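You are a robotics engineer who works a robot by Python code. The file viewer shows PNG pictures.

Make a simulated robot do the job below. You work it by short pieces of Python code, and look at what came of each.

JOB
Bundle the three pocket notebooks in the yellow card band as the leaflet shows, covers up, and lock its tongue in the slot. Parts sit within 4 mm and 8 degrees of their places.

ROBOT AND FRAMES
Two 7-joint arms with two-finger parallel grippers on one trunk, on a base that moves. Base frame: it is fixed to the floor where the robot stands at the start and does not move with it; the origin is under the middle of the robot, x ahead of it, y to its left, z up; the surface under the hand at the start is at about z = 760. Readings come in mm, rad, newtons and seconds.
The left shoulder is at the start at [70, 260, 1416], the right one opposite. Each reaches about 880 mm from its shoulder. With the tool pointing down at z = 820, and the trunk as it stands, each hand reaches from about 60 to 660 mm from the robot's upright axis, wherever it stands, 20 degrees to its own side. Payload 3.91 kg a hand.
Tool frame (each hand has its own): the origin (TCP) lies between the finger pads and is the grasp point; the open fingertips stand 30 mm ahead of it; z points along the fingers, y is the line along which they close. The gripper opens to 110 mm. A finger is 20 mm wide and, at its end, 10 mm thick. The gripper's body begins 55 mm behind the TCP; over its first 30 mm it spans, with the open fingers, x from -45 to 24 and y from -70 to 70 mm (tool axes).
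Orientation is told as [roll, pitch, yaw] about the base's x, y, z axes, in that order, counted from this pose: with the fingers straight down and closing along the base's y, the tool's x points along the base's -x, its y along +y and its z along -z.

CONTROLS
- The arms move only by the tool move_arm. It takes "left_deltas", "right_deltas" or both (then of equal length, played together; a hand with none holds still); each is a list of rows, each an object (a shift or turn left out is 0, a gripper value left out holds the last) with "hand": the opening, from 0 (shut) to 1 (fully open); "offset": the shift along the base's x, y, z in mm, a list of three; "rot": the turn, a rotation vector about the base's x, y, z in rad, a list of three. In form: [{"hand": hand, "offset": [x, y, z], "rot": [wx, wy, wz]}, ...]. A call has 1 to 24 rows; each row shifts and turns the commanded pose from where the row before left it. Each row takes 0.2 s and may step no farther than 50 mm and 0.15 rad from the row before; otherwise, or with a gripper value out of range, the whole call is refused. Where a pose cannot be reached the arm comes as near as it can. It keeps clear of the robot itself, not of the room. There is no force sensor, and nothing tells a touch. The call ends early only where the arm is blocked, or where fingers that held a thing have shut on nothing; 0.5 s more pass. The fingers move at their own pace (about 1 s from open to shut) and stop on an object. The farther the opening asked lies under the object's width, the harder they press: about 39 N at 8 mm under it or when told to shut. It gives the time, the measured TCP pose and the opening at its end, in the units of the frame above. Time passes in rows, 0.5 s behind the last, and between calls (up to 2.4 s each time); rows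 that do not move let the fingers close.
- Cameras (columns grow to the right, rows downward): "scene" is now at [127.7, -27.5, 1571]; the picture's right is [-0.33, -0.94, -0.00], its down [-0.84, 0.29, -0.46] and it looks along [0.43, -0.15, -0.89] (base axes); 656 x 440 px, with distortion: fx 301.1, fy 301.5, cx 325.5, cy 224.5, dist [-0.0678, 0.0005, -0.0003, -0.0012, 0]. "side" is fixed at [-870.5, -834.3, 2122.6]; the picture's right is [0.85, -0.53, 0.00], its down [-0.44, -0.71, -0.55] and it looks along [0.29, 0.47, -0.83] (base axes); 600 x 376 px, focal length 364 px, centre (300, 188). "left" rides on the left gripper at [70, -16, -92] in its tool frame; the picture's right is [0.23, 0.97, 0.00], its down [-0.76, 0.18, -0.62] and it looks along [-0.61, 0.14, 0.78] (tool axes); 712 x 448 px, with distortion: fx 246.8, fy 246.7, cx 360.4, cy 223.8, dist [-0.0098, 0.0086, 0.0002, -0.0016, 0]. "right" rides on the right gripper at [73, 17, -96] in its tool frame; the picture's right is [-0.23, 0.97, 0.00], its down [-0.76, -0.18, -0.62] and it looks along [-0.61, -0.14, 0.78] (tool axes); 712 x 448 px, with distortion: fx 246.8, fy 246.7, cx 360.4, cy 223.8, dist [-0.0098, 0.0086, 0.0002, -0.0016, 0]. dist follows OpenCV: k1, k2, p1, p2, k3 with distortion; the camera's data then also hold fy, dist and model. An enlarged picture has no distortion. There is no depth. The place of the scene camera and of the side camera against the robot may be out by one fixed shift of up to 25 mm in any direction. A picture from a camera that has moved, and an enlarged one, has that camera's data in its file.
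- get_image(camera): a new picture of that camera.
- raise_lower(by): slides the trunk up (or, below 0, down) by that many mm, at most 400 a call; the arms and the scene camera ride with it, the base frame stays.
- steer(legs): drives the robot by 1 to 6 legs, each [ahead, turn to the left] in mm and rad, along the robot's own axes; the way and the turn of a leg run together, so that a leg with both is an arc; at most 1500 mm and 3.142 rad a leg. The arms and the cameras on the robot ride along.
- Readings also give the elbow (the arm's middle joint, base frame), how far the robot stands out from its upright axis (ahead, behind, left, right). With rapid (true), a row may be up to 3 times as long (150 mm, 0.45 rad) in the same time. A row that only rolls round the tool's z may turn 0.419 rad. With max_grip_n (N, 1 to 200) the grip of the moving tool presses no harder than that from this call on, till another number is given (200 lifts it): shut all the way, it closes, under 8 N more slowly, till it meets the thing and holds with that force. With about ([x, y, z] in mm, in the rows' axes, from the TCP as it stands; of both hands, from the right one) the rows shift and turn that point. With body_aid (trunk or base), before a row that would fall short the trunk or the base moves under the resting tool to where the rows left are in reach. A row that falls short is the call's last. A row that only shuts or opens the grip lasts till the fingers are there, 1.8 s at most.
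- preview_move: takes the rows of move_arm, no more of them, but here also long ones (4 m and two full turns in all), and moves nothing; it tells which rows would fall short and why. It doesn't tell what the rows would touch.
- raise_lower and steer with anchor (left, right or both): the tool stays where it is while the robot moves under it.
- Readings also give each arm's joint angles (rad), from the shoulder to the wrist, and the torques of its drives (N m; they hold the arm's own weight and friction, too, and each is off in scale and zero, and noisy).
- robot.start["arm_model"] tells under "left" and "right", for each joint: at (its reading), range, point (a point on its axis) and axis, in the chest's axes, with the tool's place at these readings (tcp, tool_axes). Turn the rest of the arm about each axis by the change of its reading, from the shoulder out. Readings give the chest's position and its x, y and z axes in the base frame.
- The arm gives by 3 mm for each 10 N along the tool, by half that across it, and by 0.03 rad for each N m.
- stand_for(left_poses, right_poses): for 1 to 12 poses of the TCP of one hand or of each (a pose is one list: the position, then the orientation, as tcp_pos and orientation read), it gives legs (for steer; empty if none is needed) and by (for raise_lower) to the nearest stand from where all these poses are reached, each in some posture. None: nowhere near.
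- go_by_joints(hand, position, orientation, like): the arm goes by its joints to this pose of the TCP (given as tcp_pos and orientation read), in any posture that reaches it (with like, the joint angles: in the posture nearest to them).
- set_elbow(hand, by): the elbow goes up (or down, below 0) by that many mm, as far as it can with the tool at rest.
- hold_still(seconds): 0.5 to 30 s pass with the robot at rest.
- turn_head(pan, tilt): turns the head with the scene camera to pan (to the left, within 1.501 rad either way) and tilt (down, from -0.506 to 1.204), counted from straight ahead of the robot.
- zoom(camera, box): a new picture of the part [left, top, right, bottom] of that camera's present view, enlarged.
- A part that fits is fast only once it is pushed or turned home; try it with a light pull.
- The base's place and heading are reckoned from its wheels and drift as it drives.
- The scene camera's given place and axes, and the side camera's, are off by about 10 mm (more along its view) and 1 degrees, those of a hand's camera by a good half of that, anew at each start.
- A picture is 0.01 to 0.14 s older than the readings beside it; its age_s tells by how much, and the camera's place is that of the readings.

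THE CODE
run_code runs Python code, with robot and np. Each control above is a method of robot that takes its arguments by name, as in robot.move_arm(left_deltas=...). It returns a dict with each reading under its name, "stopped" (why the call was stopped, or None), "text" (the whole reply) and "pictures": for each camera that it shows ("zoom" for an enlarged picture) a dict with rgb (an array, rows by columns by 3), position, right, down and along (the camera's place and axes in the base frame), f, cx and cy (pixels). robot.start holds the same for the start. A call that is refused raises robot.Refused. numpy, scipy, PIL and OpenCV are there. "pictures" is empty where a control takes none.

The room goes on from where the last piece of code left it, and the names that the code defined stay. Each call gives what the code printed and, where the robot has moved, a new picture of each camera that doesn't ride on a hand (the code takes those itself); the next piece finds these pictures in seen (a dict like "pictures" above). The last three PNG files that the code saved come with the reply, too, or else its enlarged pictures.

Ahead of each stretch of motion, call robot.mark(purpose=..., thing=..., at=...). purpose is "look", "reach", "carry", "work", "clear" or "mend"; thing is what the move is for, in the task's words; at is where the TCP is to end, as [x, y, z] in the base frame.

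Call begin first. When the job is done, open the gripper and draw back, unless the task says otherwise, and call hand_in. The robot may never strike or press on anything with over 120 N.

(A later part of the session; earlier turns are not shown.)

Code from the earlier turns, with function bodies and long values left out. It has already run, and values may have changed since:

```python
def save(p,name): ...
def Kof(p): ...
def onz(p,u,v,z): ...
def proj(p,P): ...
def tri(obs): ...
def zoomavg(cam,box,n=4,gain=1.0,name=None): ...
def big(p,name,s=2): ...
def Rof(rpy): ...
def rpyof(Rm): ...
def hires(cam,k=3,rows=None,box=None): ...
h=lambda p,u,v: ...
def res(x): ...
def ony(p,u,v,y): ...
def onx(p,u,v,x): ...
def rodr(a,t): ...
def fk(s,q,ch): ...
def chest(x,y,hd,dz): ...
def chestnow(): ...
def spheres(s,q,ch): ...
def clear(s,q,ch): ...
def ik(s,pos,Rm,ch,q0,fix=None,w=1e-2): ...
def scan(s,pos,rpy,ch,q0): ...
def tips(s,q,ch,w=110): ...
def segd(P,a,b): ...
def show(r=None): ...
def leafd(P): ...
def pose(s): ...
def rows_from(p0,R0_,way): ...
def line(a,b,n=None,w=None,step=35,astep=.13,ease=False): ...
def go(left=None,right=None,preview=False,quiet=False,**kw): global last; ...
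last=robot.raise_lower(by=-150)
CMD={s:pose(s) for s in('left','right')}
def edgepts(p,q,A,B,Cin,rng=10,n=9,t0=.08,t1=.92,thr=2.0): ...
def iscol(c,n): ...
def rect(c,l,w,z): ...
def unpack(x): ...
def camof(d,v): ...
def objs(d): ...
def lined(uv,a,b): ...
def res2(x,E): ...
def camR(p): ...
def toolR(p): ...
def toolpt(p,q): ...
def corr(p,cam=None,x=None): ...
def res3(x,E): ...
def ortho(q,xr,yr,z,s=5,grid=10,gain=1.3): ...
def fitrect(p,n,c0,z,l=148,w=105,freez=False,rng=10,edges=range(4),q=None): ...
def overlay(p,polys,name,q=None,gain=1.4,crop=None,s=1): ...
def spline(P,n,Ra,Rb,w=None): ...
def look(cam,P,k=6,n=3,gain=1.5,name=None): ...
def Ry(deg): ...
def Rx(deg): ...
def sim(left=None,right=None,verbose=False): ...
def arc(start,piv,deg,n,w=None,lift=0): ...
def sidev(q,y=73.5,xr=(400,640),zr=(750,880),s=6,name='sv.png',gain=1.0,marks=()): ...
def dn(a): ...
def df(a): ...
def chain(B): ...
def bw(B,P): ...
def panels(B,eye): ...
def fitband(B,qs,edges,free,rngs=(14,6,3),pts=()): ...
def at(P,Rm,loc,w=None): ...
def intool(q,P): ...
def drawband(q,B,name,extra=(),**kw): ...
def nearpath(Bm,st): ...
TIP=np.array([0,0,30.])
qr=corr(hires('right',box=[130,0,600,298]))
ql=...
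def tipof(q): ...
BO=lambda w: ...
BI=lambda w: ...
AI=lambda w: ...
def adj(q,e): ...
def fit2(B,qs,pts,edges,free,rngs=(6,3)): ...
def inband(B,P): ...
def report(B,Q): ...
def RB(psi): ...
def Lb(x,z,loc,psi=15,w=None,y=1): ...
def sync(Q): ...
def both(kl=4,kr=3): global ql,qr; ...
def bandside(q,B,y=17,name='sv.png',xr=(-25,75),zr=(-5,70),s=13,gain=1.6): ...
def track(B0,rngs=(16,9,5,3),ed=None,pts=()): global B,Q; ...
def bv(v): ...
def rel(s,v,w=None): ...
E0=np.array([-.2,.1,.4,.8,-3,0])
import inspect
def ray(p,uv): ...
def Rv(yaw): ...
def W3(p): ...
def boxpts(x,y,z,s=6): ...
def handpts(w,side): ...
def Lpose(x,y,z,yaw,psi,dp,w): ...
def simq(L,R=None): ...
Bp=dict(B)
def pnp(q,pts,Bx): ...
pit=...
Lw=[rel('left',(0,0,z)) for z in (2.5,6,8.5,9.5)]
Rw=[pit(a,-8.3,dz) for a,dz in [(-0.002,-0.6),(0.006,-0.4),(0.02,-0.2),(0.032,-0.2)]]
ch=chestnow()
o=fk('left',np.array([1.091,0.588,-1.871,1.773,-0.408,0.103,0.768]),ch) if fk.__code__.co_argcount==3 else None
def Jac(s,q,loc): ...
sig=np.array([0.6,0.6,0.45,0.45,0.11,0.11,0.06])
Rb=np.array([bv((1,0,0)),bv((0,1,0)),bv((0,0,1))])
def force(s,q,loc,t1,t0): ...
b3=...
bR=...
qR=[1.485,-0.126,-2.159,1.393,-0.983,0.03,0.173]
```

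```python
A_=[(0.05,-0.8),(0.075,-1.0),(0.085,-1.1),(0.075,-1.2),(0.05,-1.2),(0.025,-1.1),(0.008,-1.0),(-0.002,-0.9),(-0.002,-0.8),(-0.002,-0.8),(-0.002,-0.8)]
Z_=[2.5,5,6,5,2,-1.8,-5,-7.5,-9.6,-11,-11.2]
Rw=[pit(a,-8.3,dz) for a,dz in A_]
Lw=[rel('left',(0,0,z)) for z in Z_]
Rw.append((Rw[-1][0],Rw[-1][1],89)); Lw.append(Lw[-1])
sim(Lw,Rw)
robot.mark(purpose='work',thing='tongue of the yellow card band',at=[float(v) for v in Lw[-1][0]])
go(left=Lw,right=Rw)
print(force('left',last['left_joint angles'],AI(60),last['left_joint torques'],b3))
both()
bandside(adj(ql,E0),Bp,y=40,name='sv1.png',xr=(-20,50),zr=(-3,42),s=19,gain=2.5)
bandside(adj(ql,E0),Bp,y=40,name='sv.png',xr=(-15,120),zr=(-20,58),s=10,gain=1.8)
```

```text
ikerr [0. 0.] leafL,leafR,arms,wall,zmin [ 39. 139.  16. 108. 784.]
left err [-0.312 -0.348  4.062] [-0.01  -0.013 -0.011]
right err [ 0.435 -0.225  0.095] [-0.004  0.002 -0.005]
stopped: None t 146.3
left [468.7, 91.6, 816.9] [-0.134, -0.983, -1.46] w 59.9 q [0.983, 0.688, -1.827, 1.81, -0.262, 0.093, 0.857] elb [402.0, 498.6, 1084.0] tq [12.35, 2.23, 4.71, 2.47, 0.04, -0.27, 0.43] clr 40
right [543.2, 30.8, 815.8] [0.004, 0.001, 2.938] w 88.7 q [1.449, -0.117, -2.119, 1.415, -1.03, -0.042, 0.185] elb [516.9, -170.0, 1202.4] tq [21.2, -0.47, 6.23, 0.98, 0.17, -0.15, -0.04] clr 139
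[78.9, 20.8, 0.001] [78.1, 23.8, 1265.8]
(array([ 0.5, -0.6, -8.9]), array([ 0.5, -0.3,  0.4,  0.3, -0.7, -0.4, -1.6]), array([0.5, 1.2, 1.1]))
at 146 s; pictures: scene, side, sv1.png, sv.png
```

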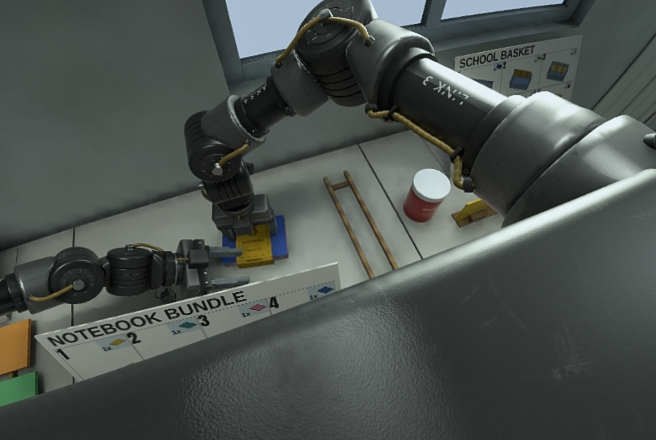

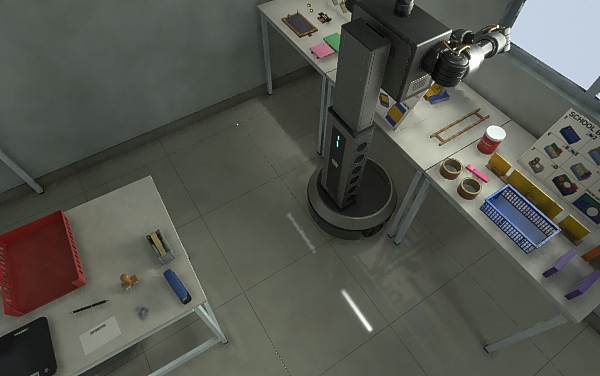

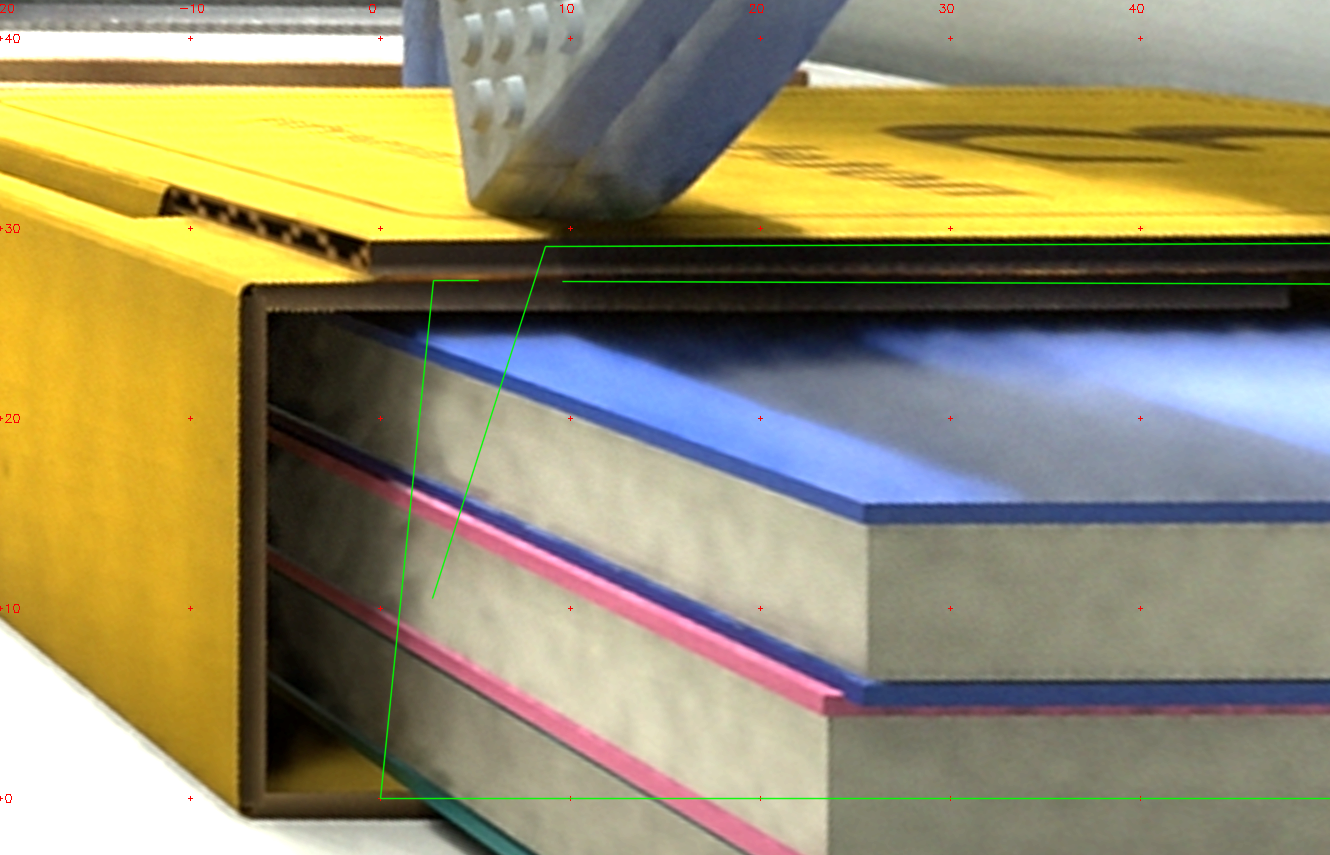

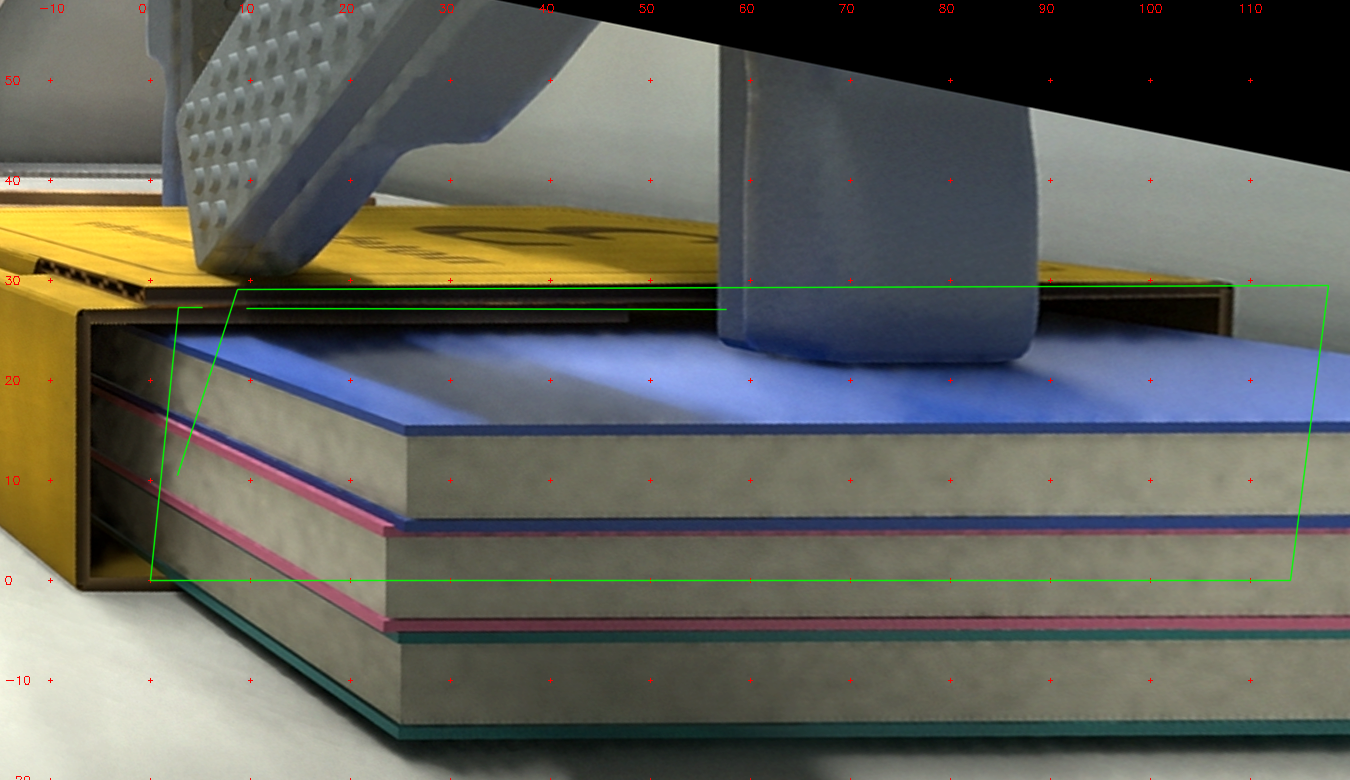

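```python
Lw=[rel('left',(0,0,z)) for z in (-2,-4,-4.5,-4.5,-2,2,6,9)]
Rw=[rel('right',(0,0,z)) for z in (0.5,1,1.5,1.5,1.5,1.5,1.5,1.5)]
sim(Lw,Rw)
robot.mark(purpose='work',thing='tongue of the yellow card band',at=[float(v) for v in Lw[-1][0]])
go(left=Lw,right=Rw)
both()
bandside(adj(ql,E0),Bp,y=40,name='sv1.png',xr=(-20,50),zr=(-3,42),s=19,gain=2.5)
bandside(adj(ql,E0),Bp,y=40,name='sv.png',xr=(-15,120),zr=(-20,58),s=10,gain=1.8)
look('scene',[540,32,790],name='z3.png')
```

```text
ikerr [0. 0.] leafL,leafR,arms,wall,zmin [ 40. 139.  15. 119. 779.]
left err [-0.712 -0.248 -1.038] [ 0.    -0.003 -0.011]
right err [ 1.035 -1.625 -0.405] [-0.006  0.002 -0.005]
stopped: None t 148.4
left [468.3, 91.7, 820.8] [-0.15, -0.972, -1.446] w 60.2 q [0.991, 0.693, -1.82, 1.826, -0.283, 0.084, 0.874] elb [406.6, 501.9, 1089.4] tq [15.89, 2.2, 7.46, 5.61, 1.23, 0.58, 0.29] clr 40
right [543.8, 29.4, 816.8] [0.006, 0.001, 2.938] w 88.7 q [1.452, -0.115, -2.115, 1.419, -1.033, -0.042, 0.188] elb [516.1, -166.7, 1207.4] tq [21.24, -1.84, 6.18, 0.46, 0.16, -0.08, -0.08] clr 140
[79.0, 20.8, 0.001] [79.5, 23.5, 1266.2]
at 148 s; pictures: scene, side, sv1.png, sv.png, z3.png
```

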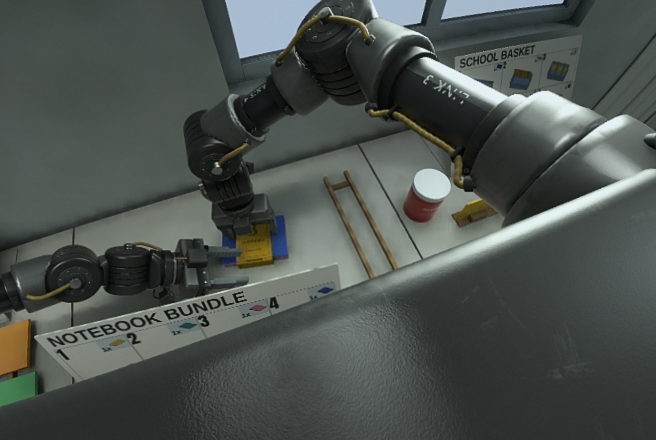

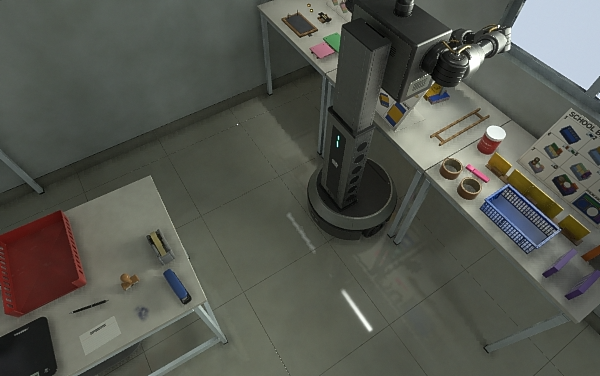

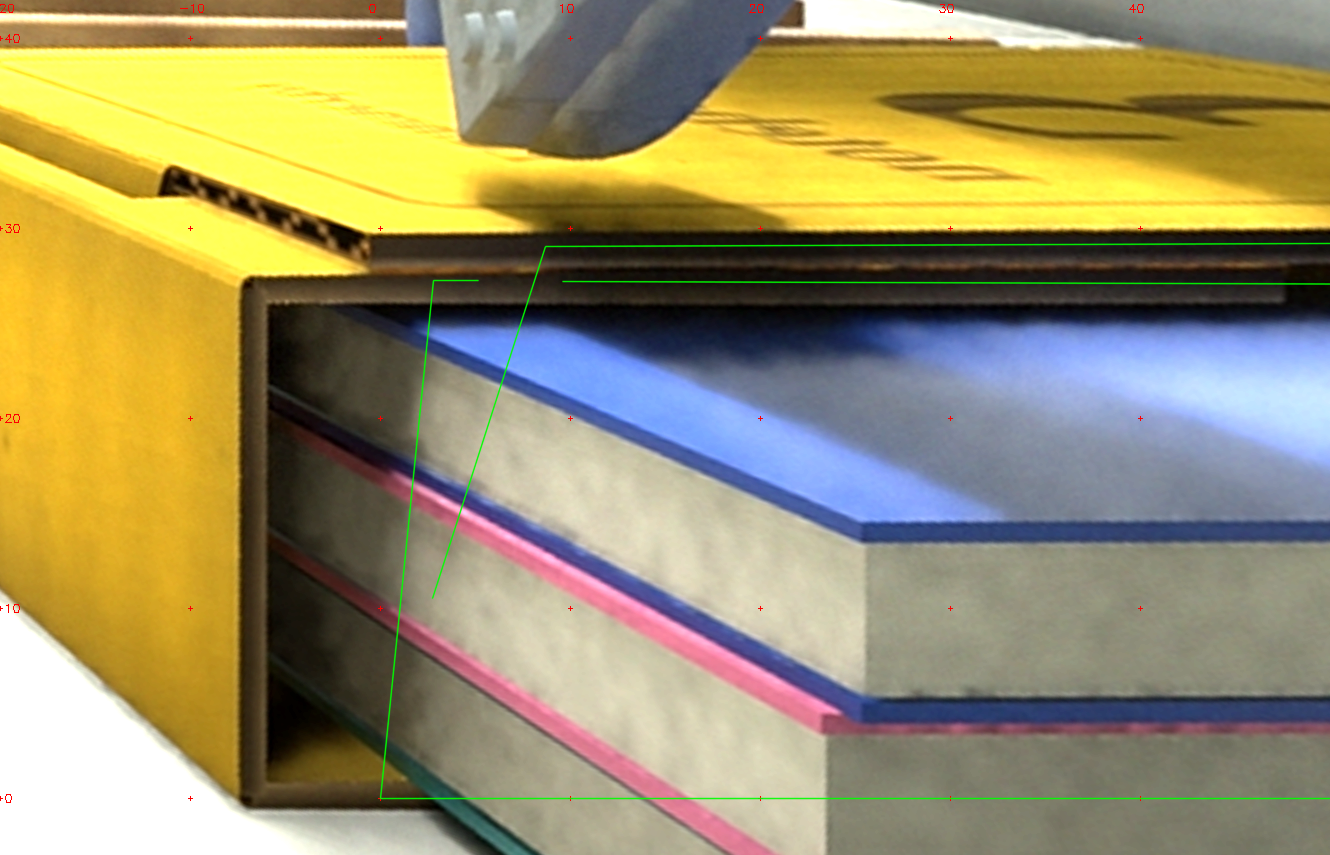

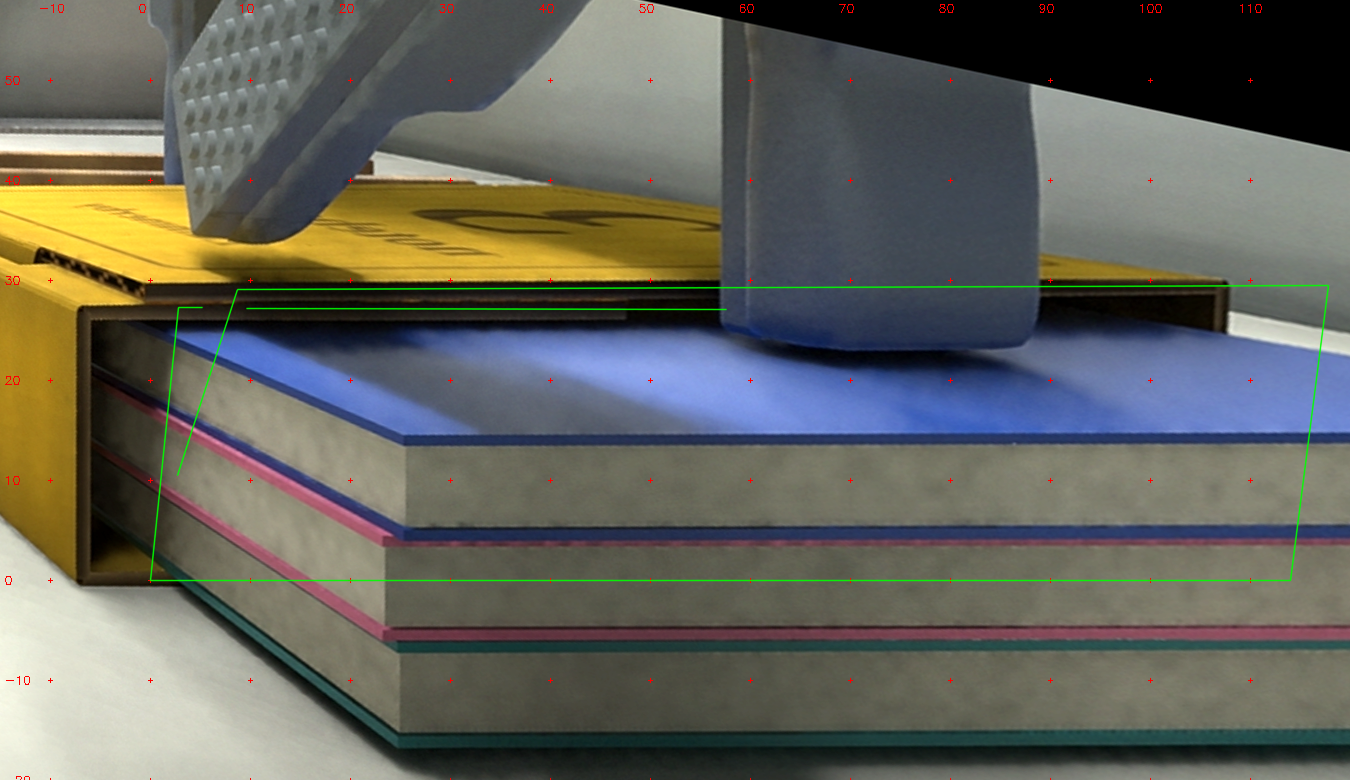

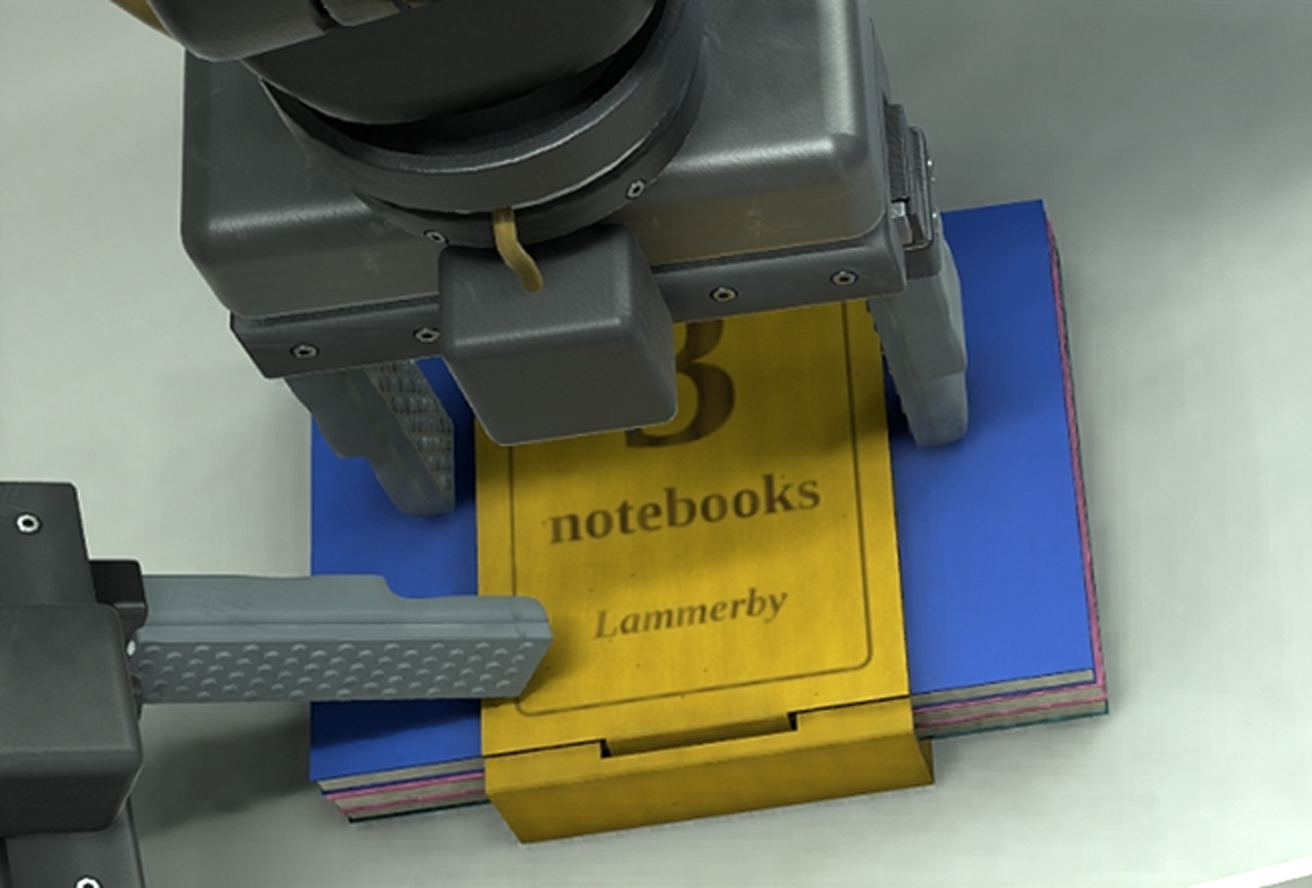

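```python
Lc=CMD['left']; Rc=CMD['right']
Lw=spline([Lc[0],Lc[0]+np.array([2,14,7]),Lc[0]+np.array([16,60,28]),Lc[0]+np.array([42,125,62])],8,Lc[1],RB(0),w=100)
Rw=spline([Rc[0],Rc[0]+np.array([1,0,20]),Rc[0]+np.array([3,-10,65]),Rc[0]+np.array([6,-40,122])],8,Rc[1],Rc[1],w=105)
s_=simq(Lw,Rw); print(s_); vals=[float(v) for v in s_.split('[')[-1].strip(']').split()]
pv=go(left=Lw,right=Rw,preview=True); print(pv)
if 'every row is in reach' in str(pv) and min(vals[:4])>14:
    robot.mark(purpose='clear',thing='notebook bundle',at=[float(v) for v in Rw[-1][0]])
    go(left=Lw,right=Rw)
    _=robot.hold_still(seconds=4)
    both()
    Bf=dict(Bp); c=W3((-5.5,0,0)); Bf.update(x=c[0],y=c[1],c3=90.2,c4=90,c2=88,c1=92.2,c0=77)
    drawband(adj(ql,E0),Bf,'l.png')
    drawband(qr,Bf,'r.png')
    look('scene',[540,32,790],name='z3.png')
```

```text
ikerr [0. 0.] leafL,leafR,arms,wall,zmin [ 43. 139.  21. 113. 798.]
every row is in reach
left err [-0.312 -1.048  1.162] [-0.002 -0.004 -0.006]
right err [-0.165 -0.525 -0.605] [-0.004  0.002 -0.005]
stopped: None t 150.4
left [510.7, 215.9, 885.0] [0.007, -0.874, -1.78] w 100.1 q [1.281, 0.892, -1.874, 1.805, -0.55, 0.4, 0.695] elb [396.1, 559.2, 1181.7] tq [15.77, 0.84, 9.66, 3.56, 1.14, 0.75, 0.17] clr 94
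right [548.6, -9.5, 938.6] [0.004, 0.001, 2.938] w 104.9 q [1.689, 0.038, -1.981, 1.716, -1.157, 0.061, 0.295] elb [526.7, -223.3, 1297.4] tq [22.11, 0.69, 7.02, -0.47, 0.0, 0.03, -0.06] clr 154
[79.0, 20.8, 0.001] [79.3, 23.8, 1265.9]
at 154 s; pictures: scene, side, l.png, r.png, z3.png
```

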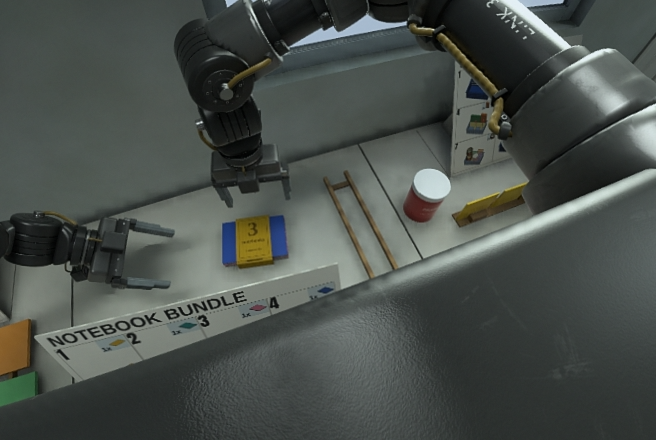

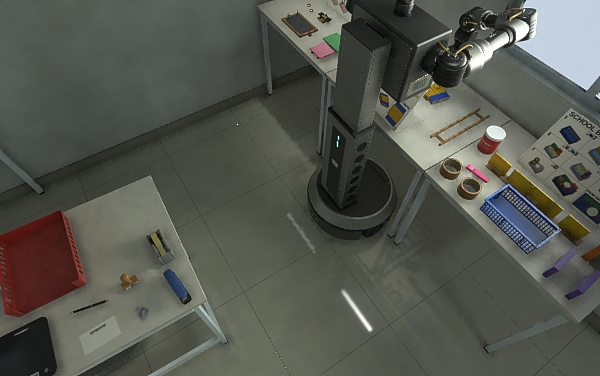

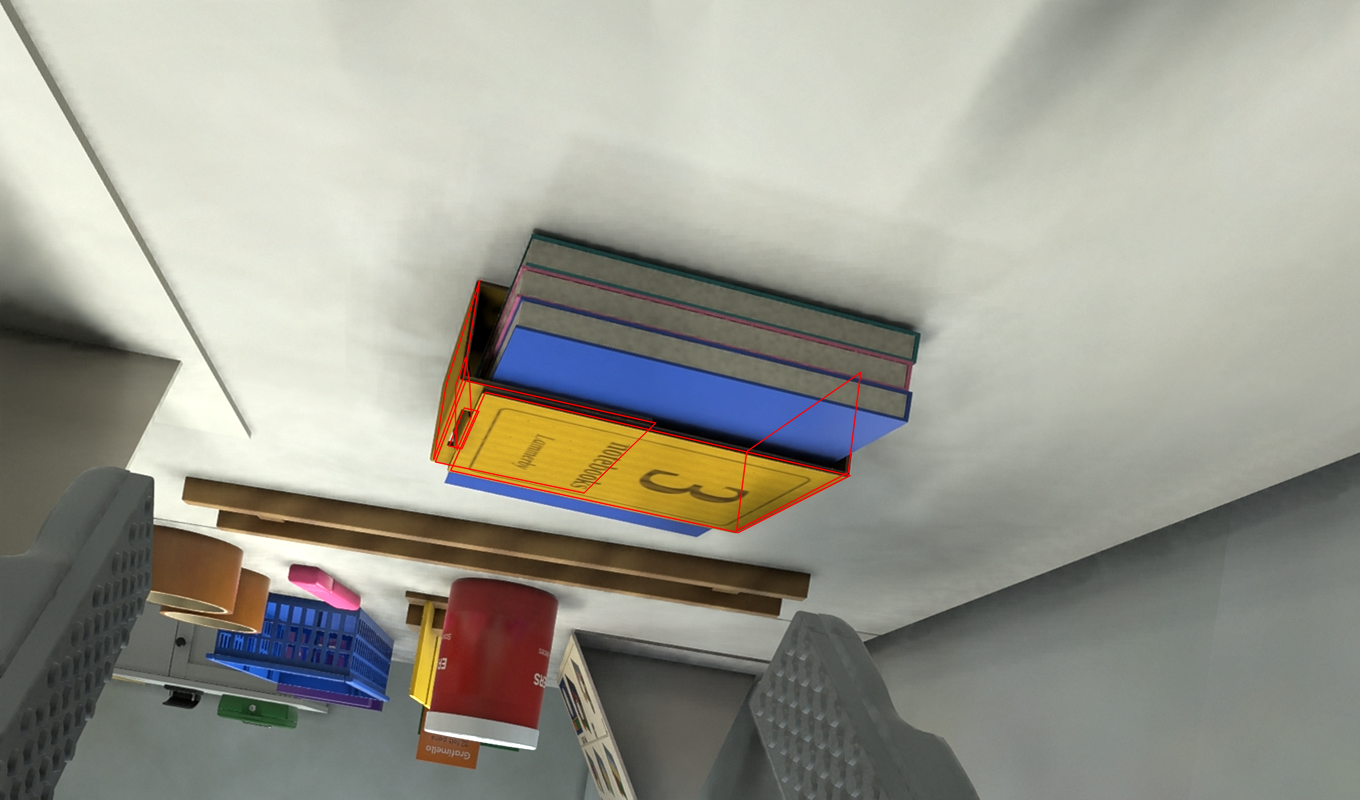

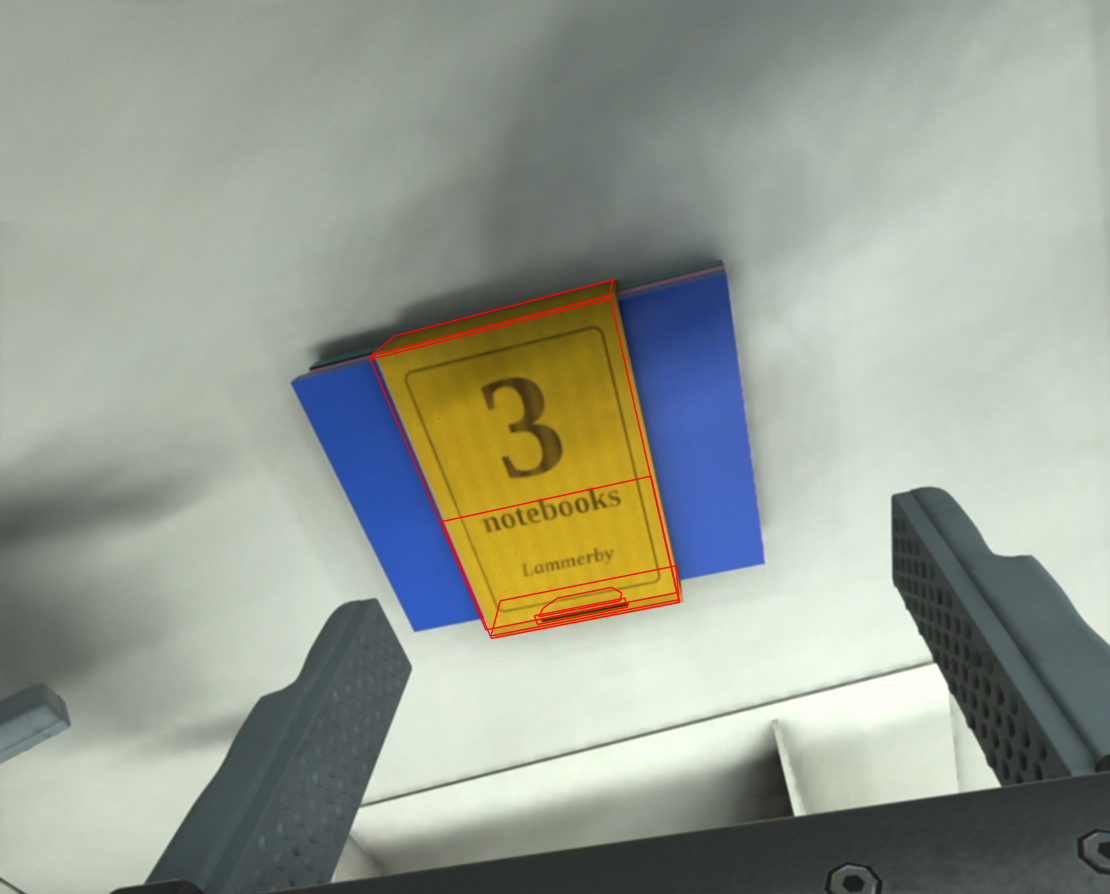

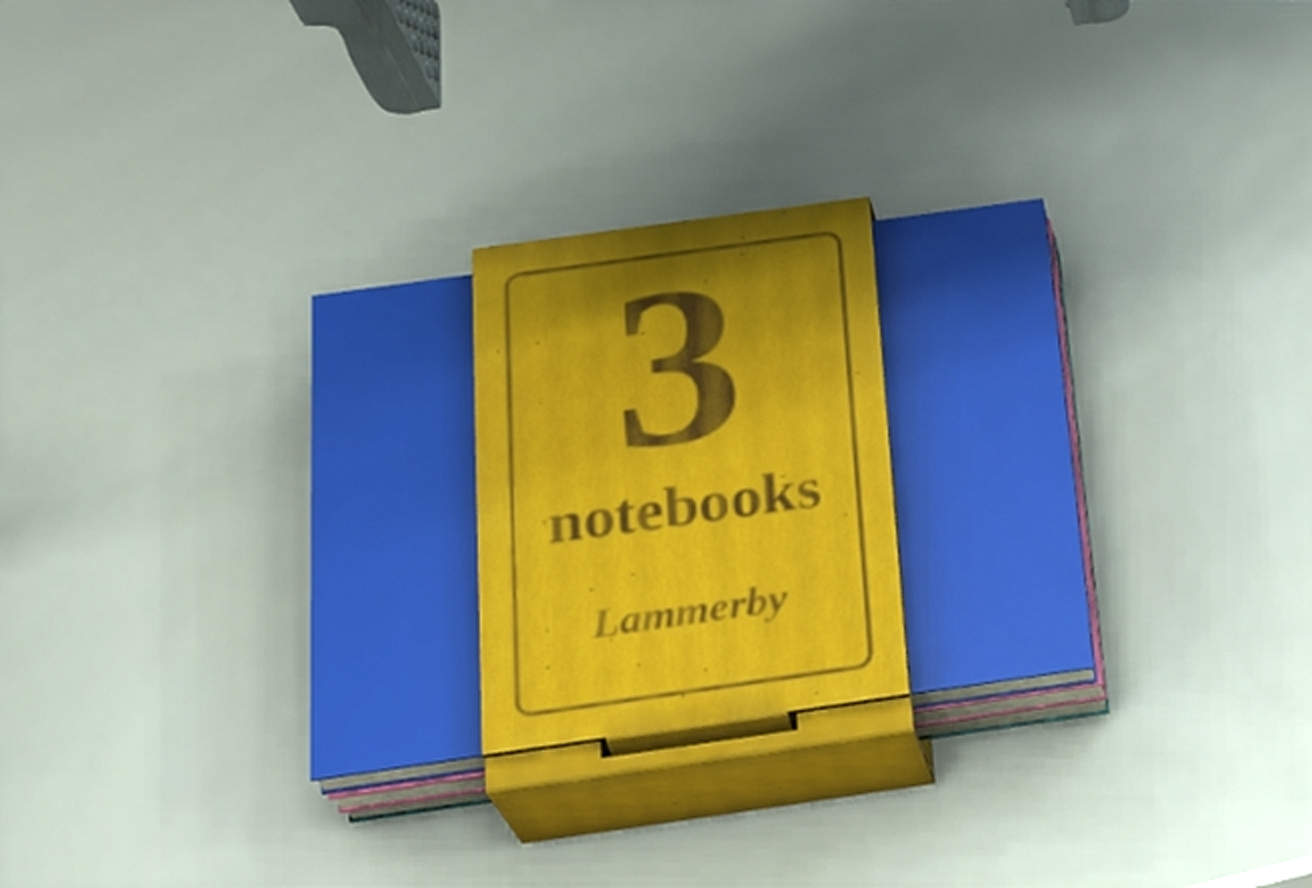

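```python
B=dict(Bf)
tr=pnp(qr,[('top',0,(373,355)),('top',3,(615,294)),('flap',0,(492,637)),('flap',3,(682,601))],Bf)
q1=dict(qr); q1['position']=np.array(qr['position'])+tr
c=W3((60.5,0,24.75)); v=fitrect(q1,'blue',[c[0],c[1],B['yaw']],c[2],q=q1)
print('blue in band',inband(B,np.array([v[0],v[1],c[2]])),np.degrees(v[2]-B['yaw']))
q0=adj(ql,E0)
tl=pnp(q0,[('nwall',0,(478,279)),('nwall',1,(459,376)),('top',0,(849,476))],Bf)
q0=dict(q0); q0['position']=np.array(q0['position'])+tl
bandside(q0,B,y=74,name='sv1.png',xr=(-5,125),zr=(-5,45),s=11,gain=1.6)
bandside(q0,B,y=40,name='sv.png',xr=(-10,125),zr=(-22,58),s=10,gain=1.6)
print(W3((57,0,0)))
```

```text
shift [-0.64  1.85 -1.15] res [-1.  1. -1. -0.  1. -0.  1. -1.]
blue [534.598  32.837  -0.201 785.35 ] edges [(0, 9), (1, 21), (2, 9), (3, 21)] med 0.72
blue in band [[59.781 -0.532 24.75 ]] -0.13889130257778087
shift [ 0.56 -1.62 -0.68] res [-1. -0.  1.  1.  0. -1.]
[531.976  33.906 760.6  ]
at 154 s; pictures: sv1.png, sv.png
```

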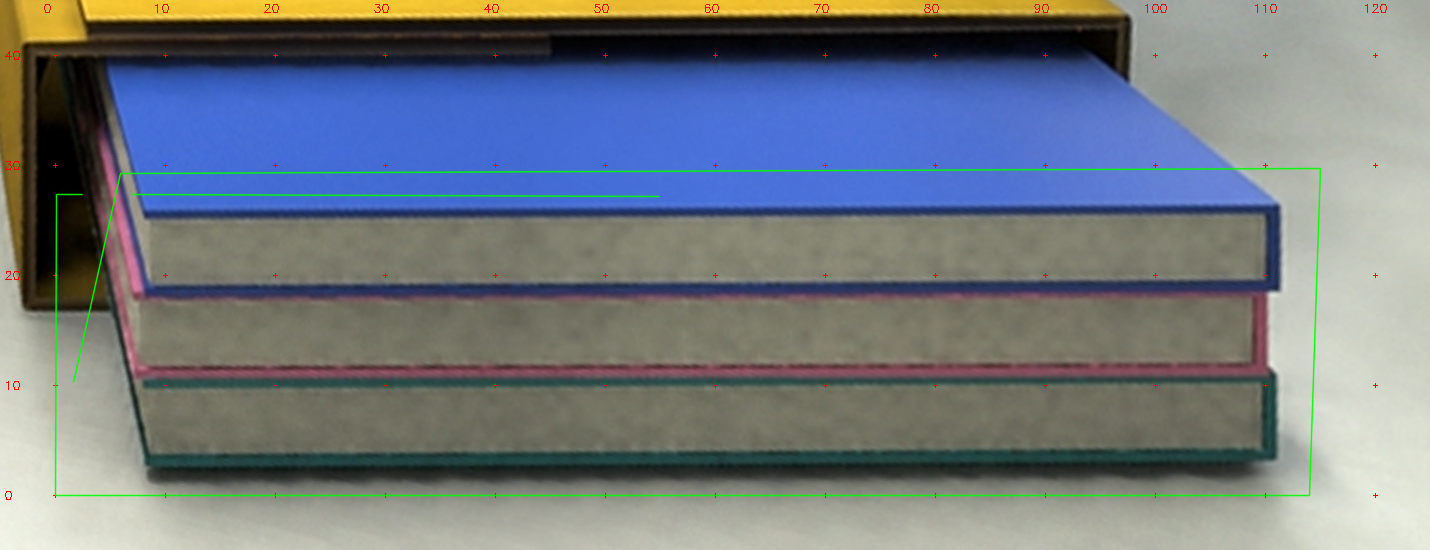

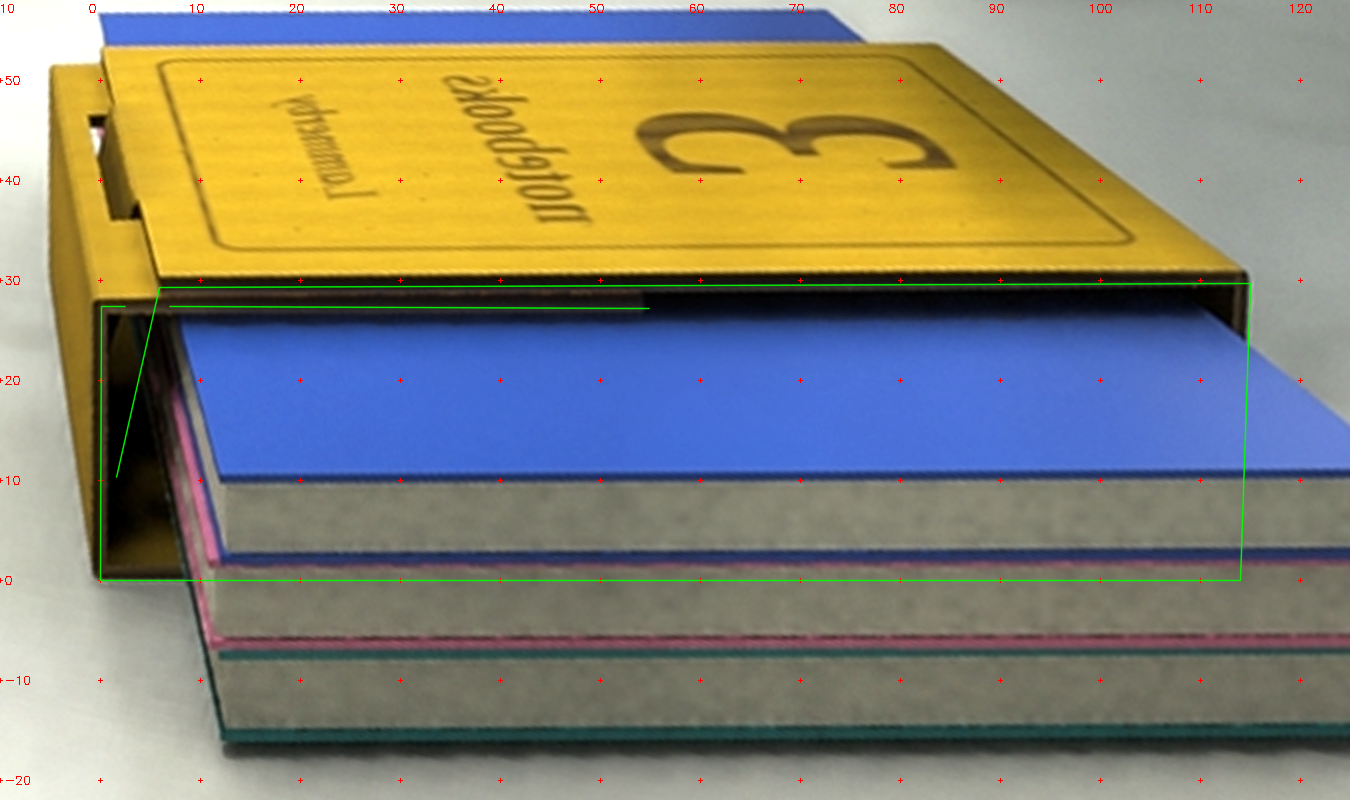

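Request:
hand_in()

```text
Handed in.
```

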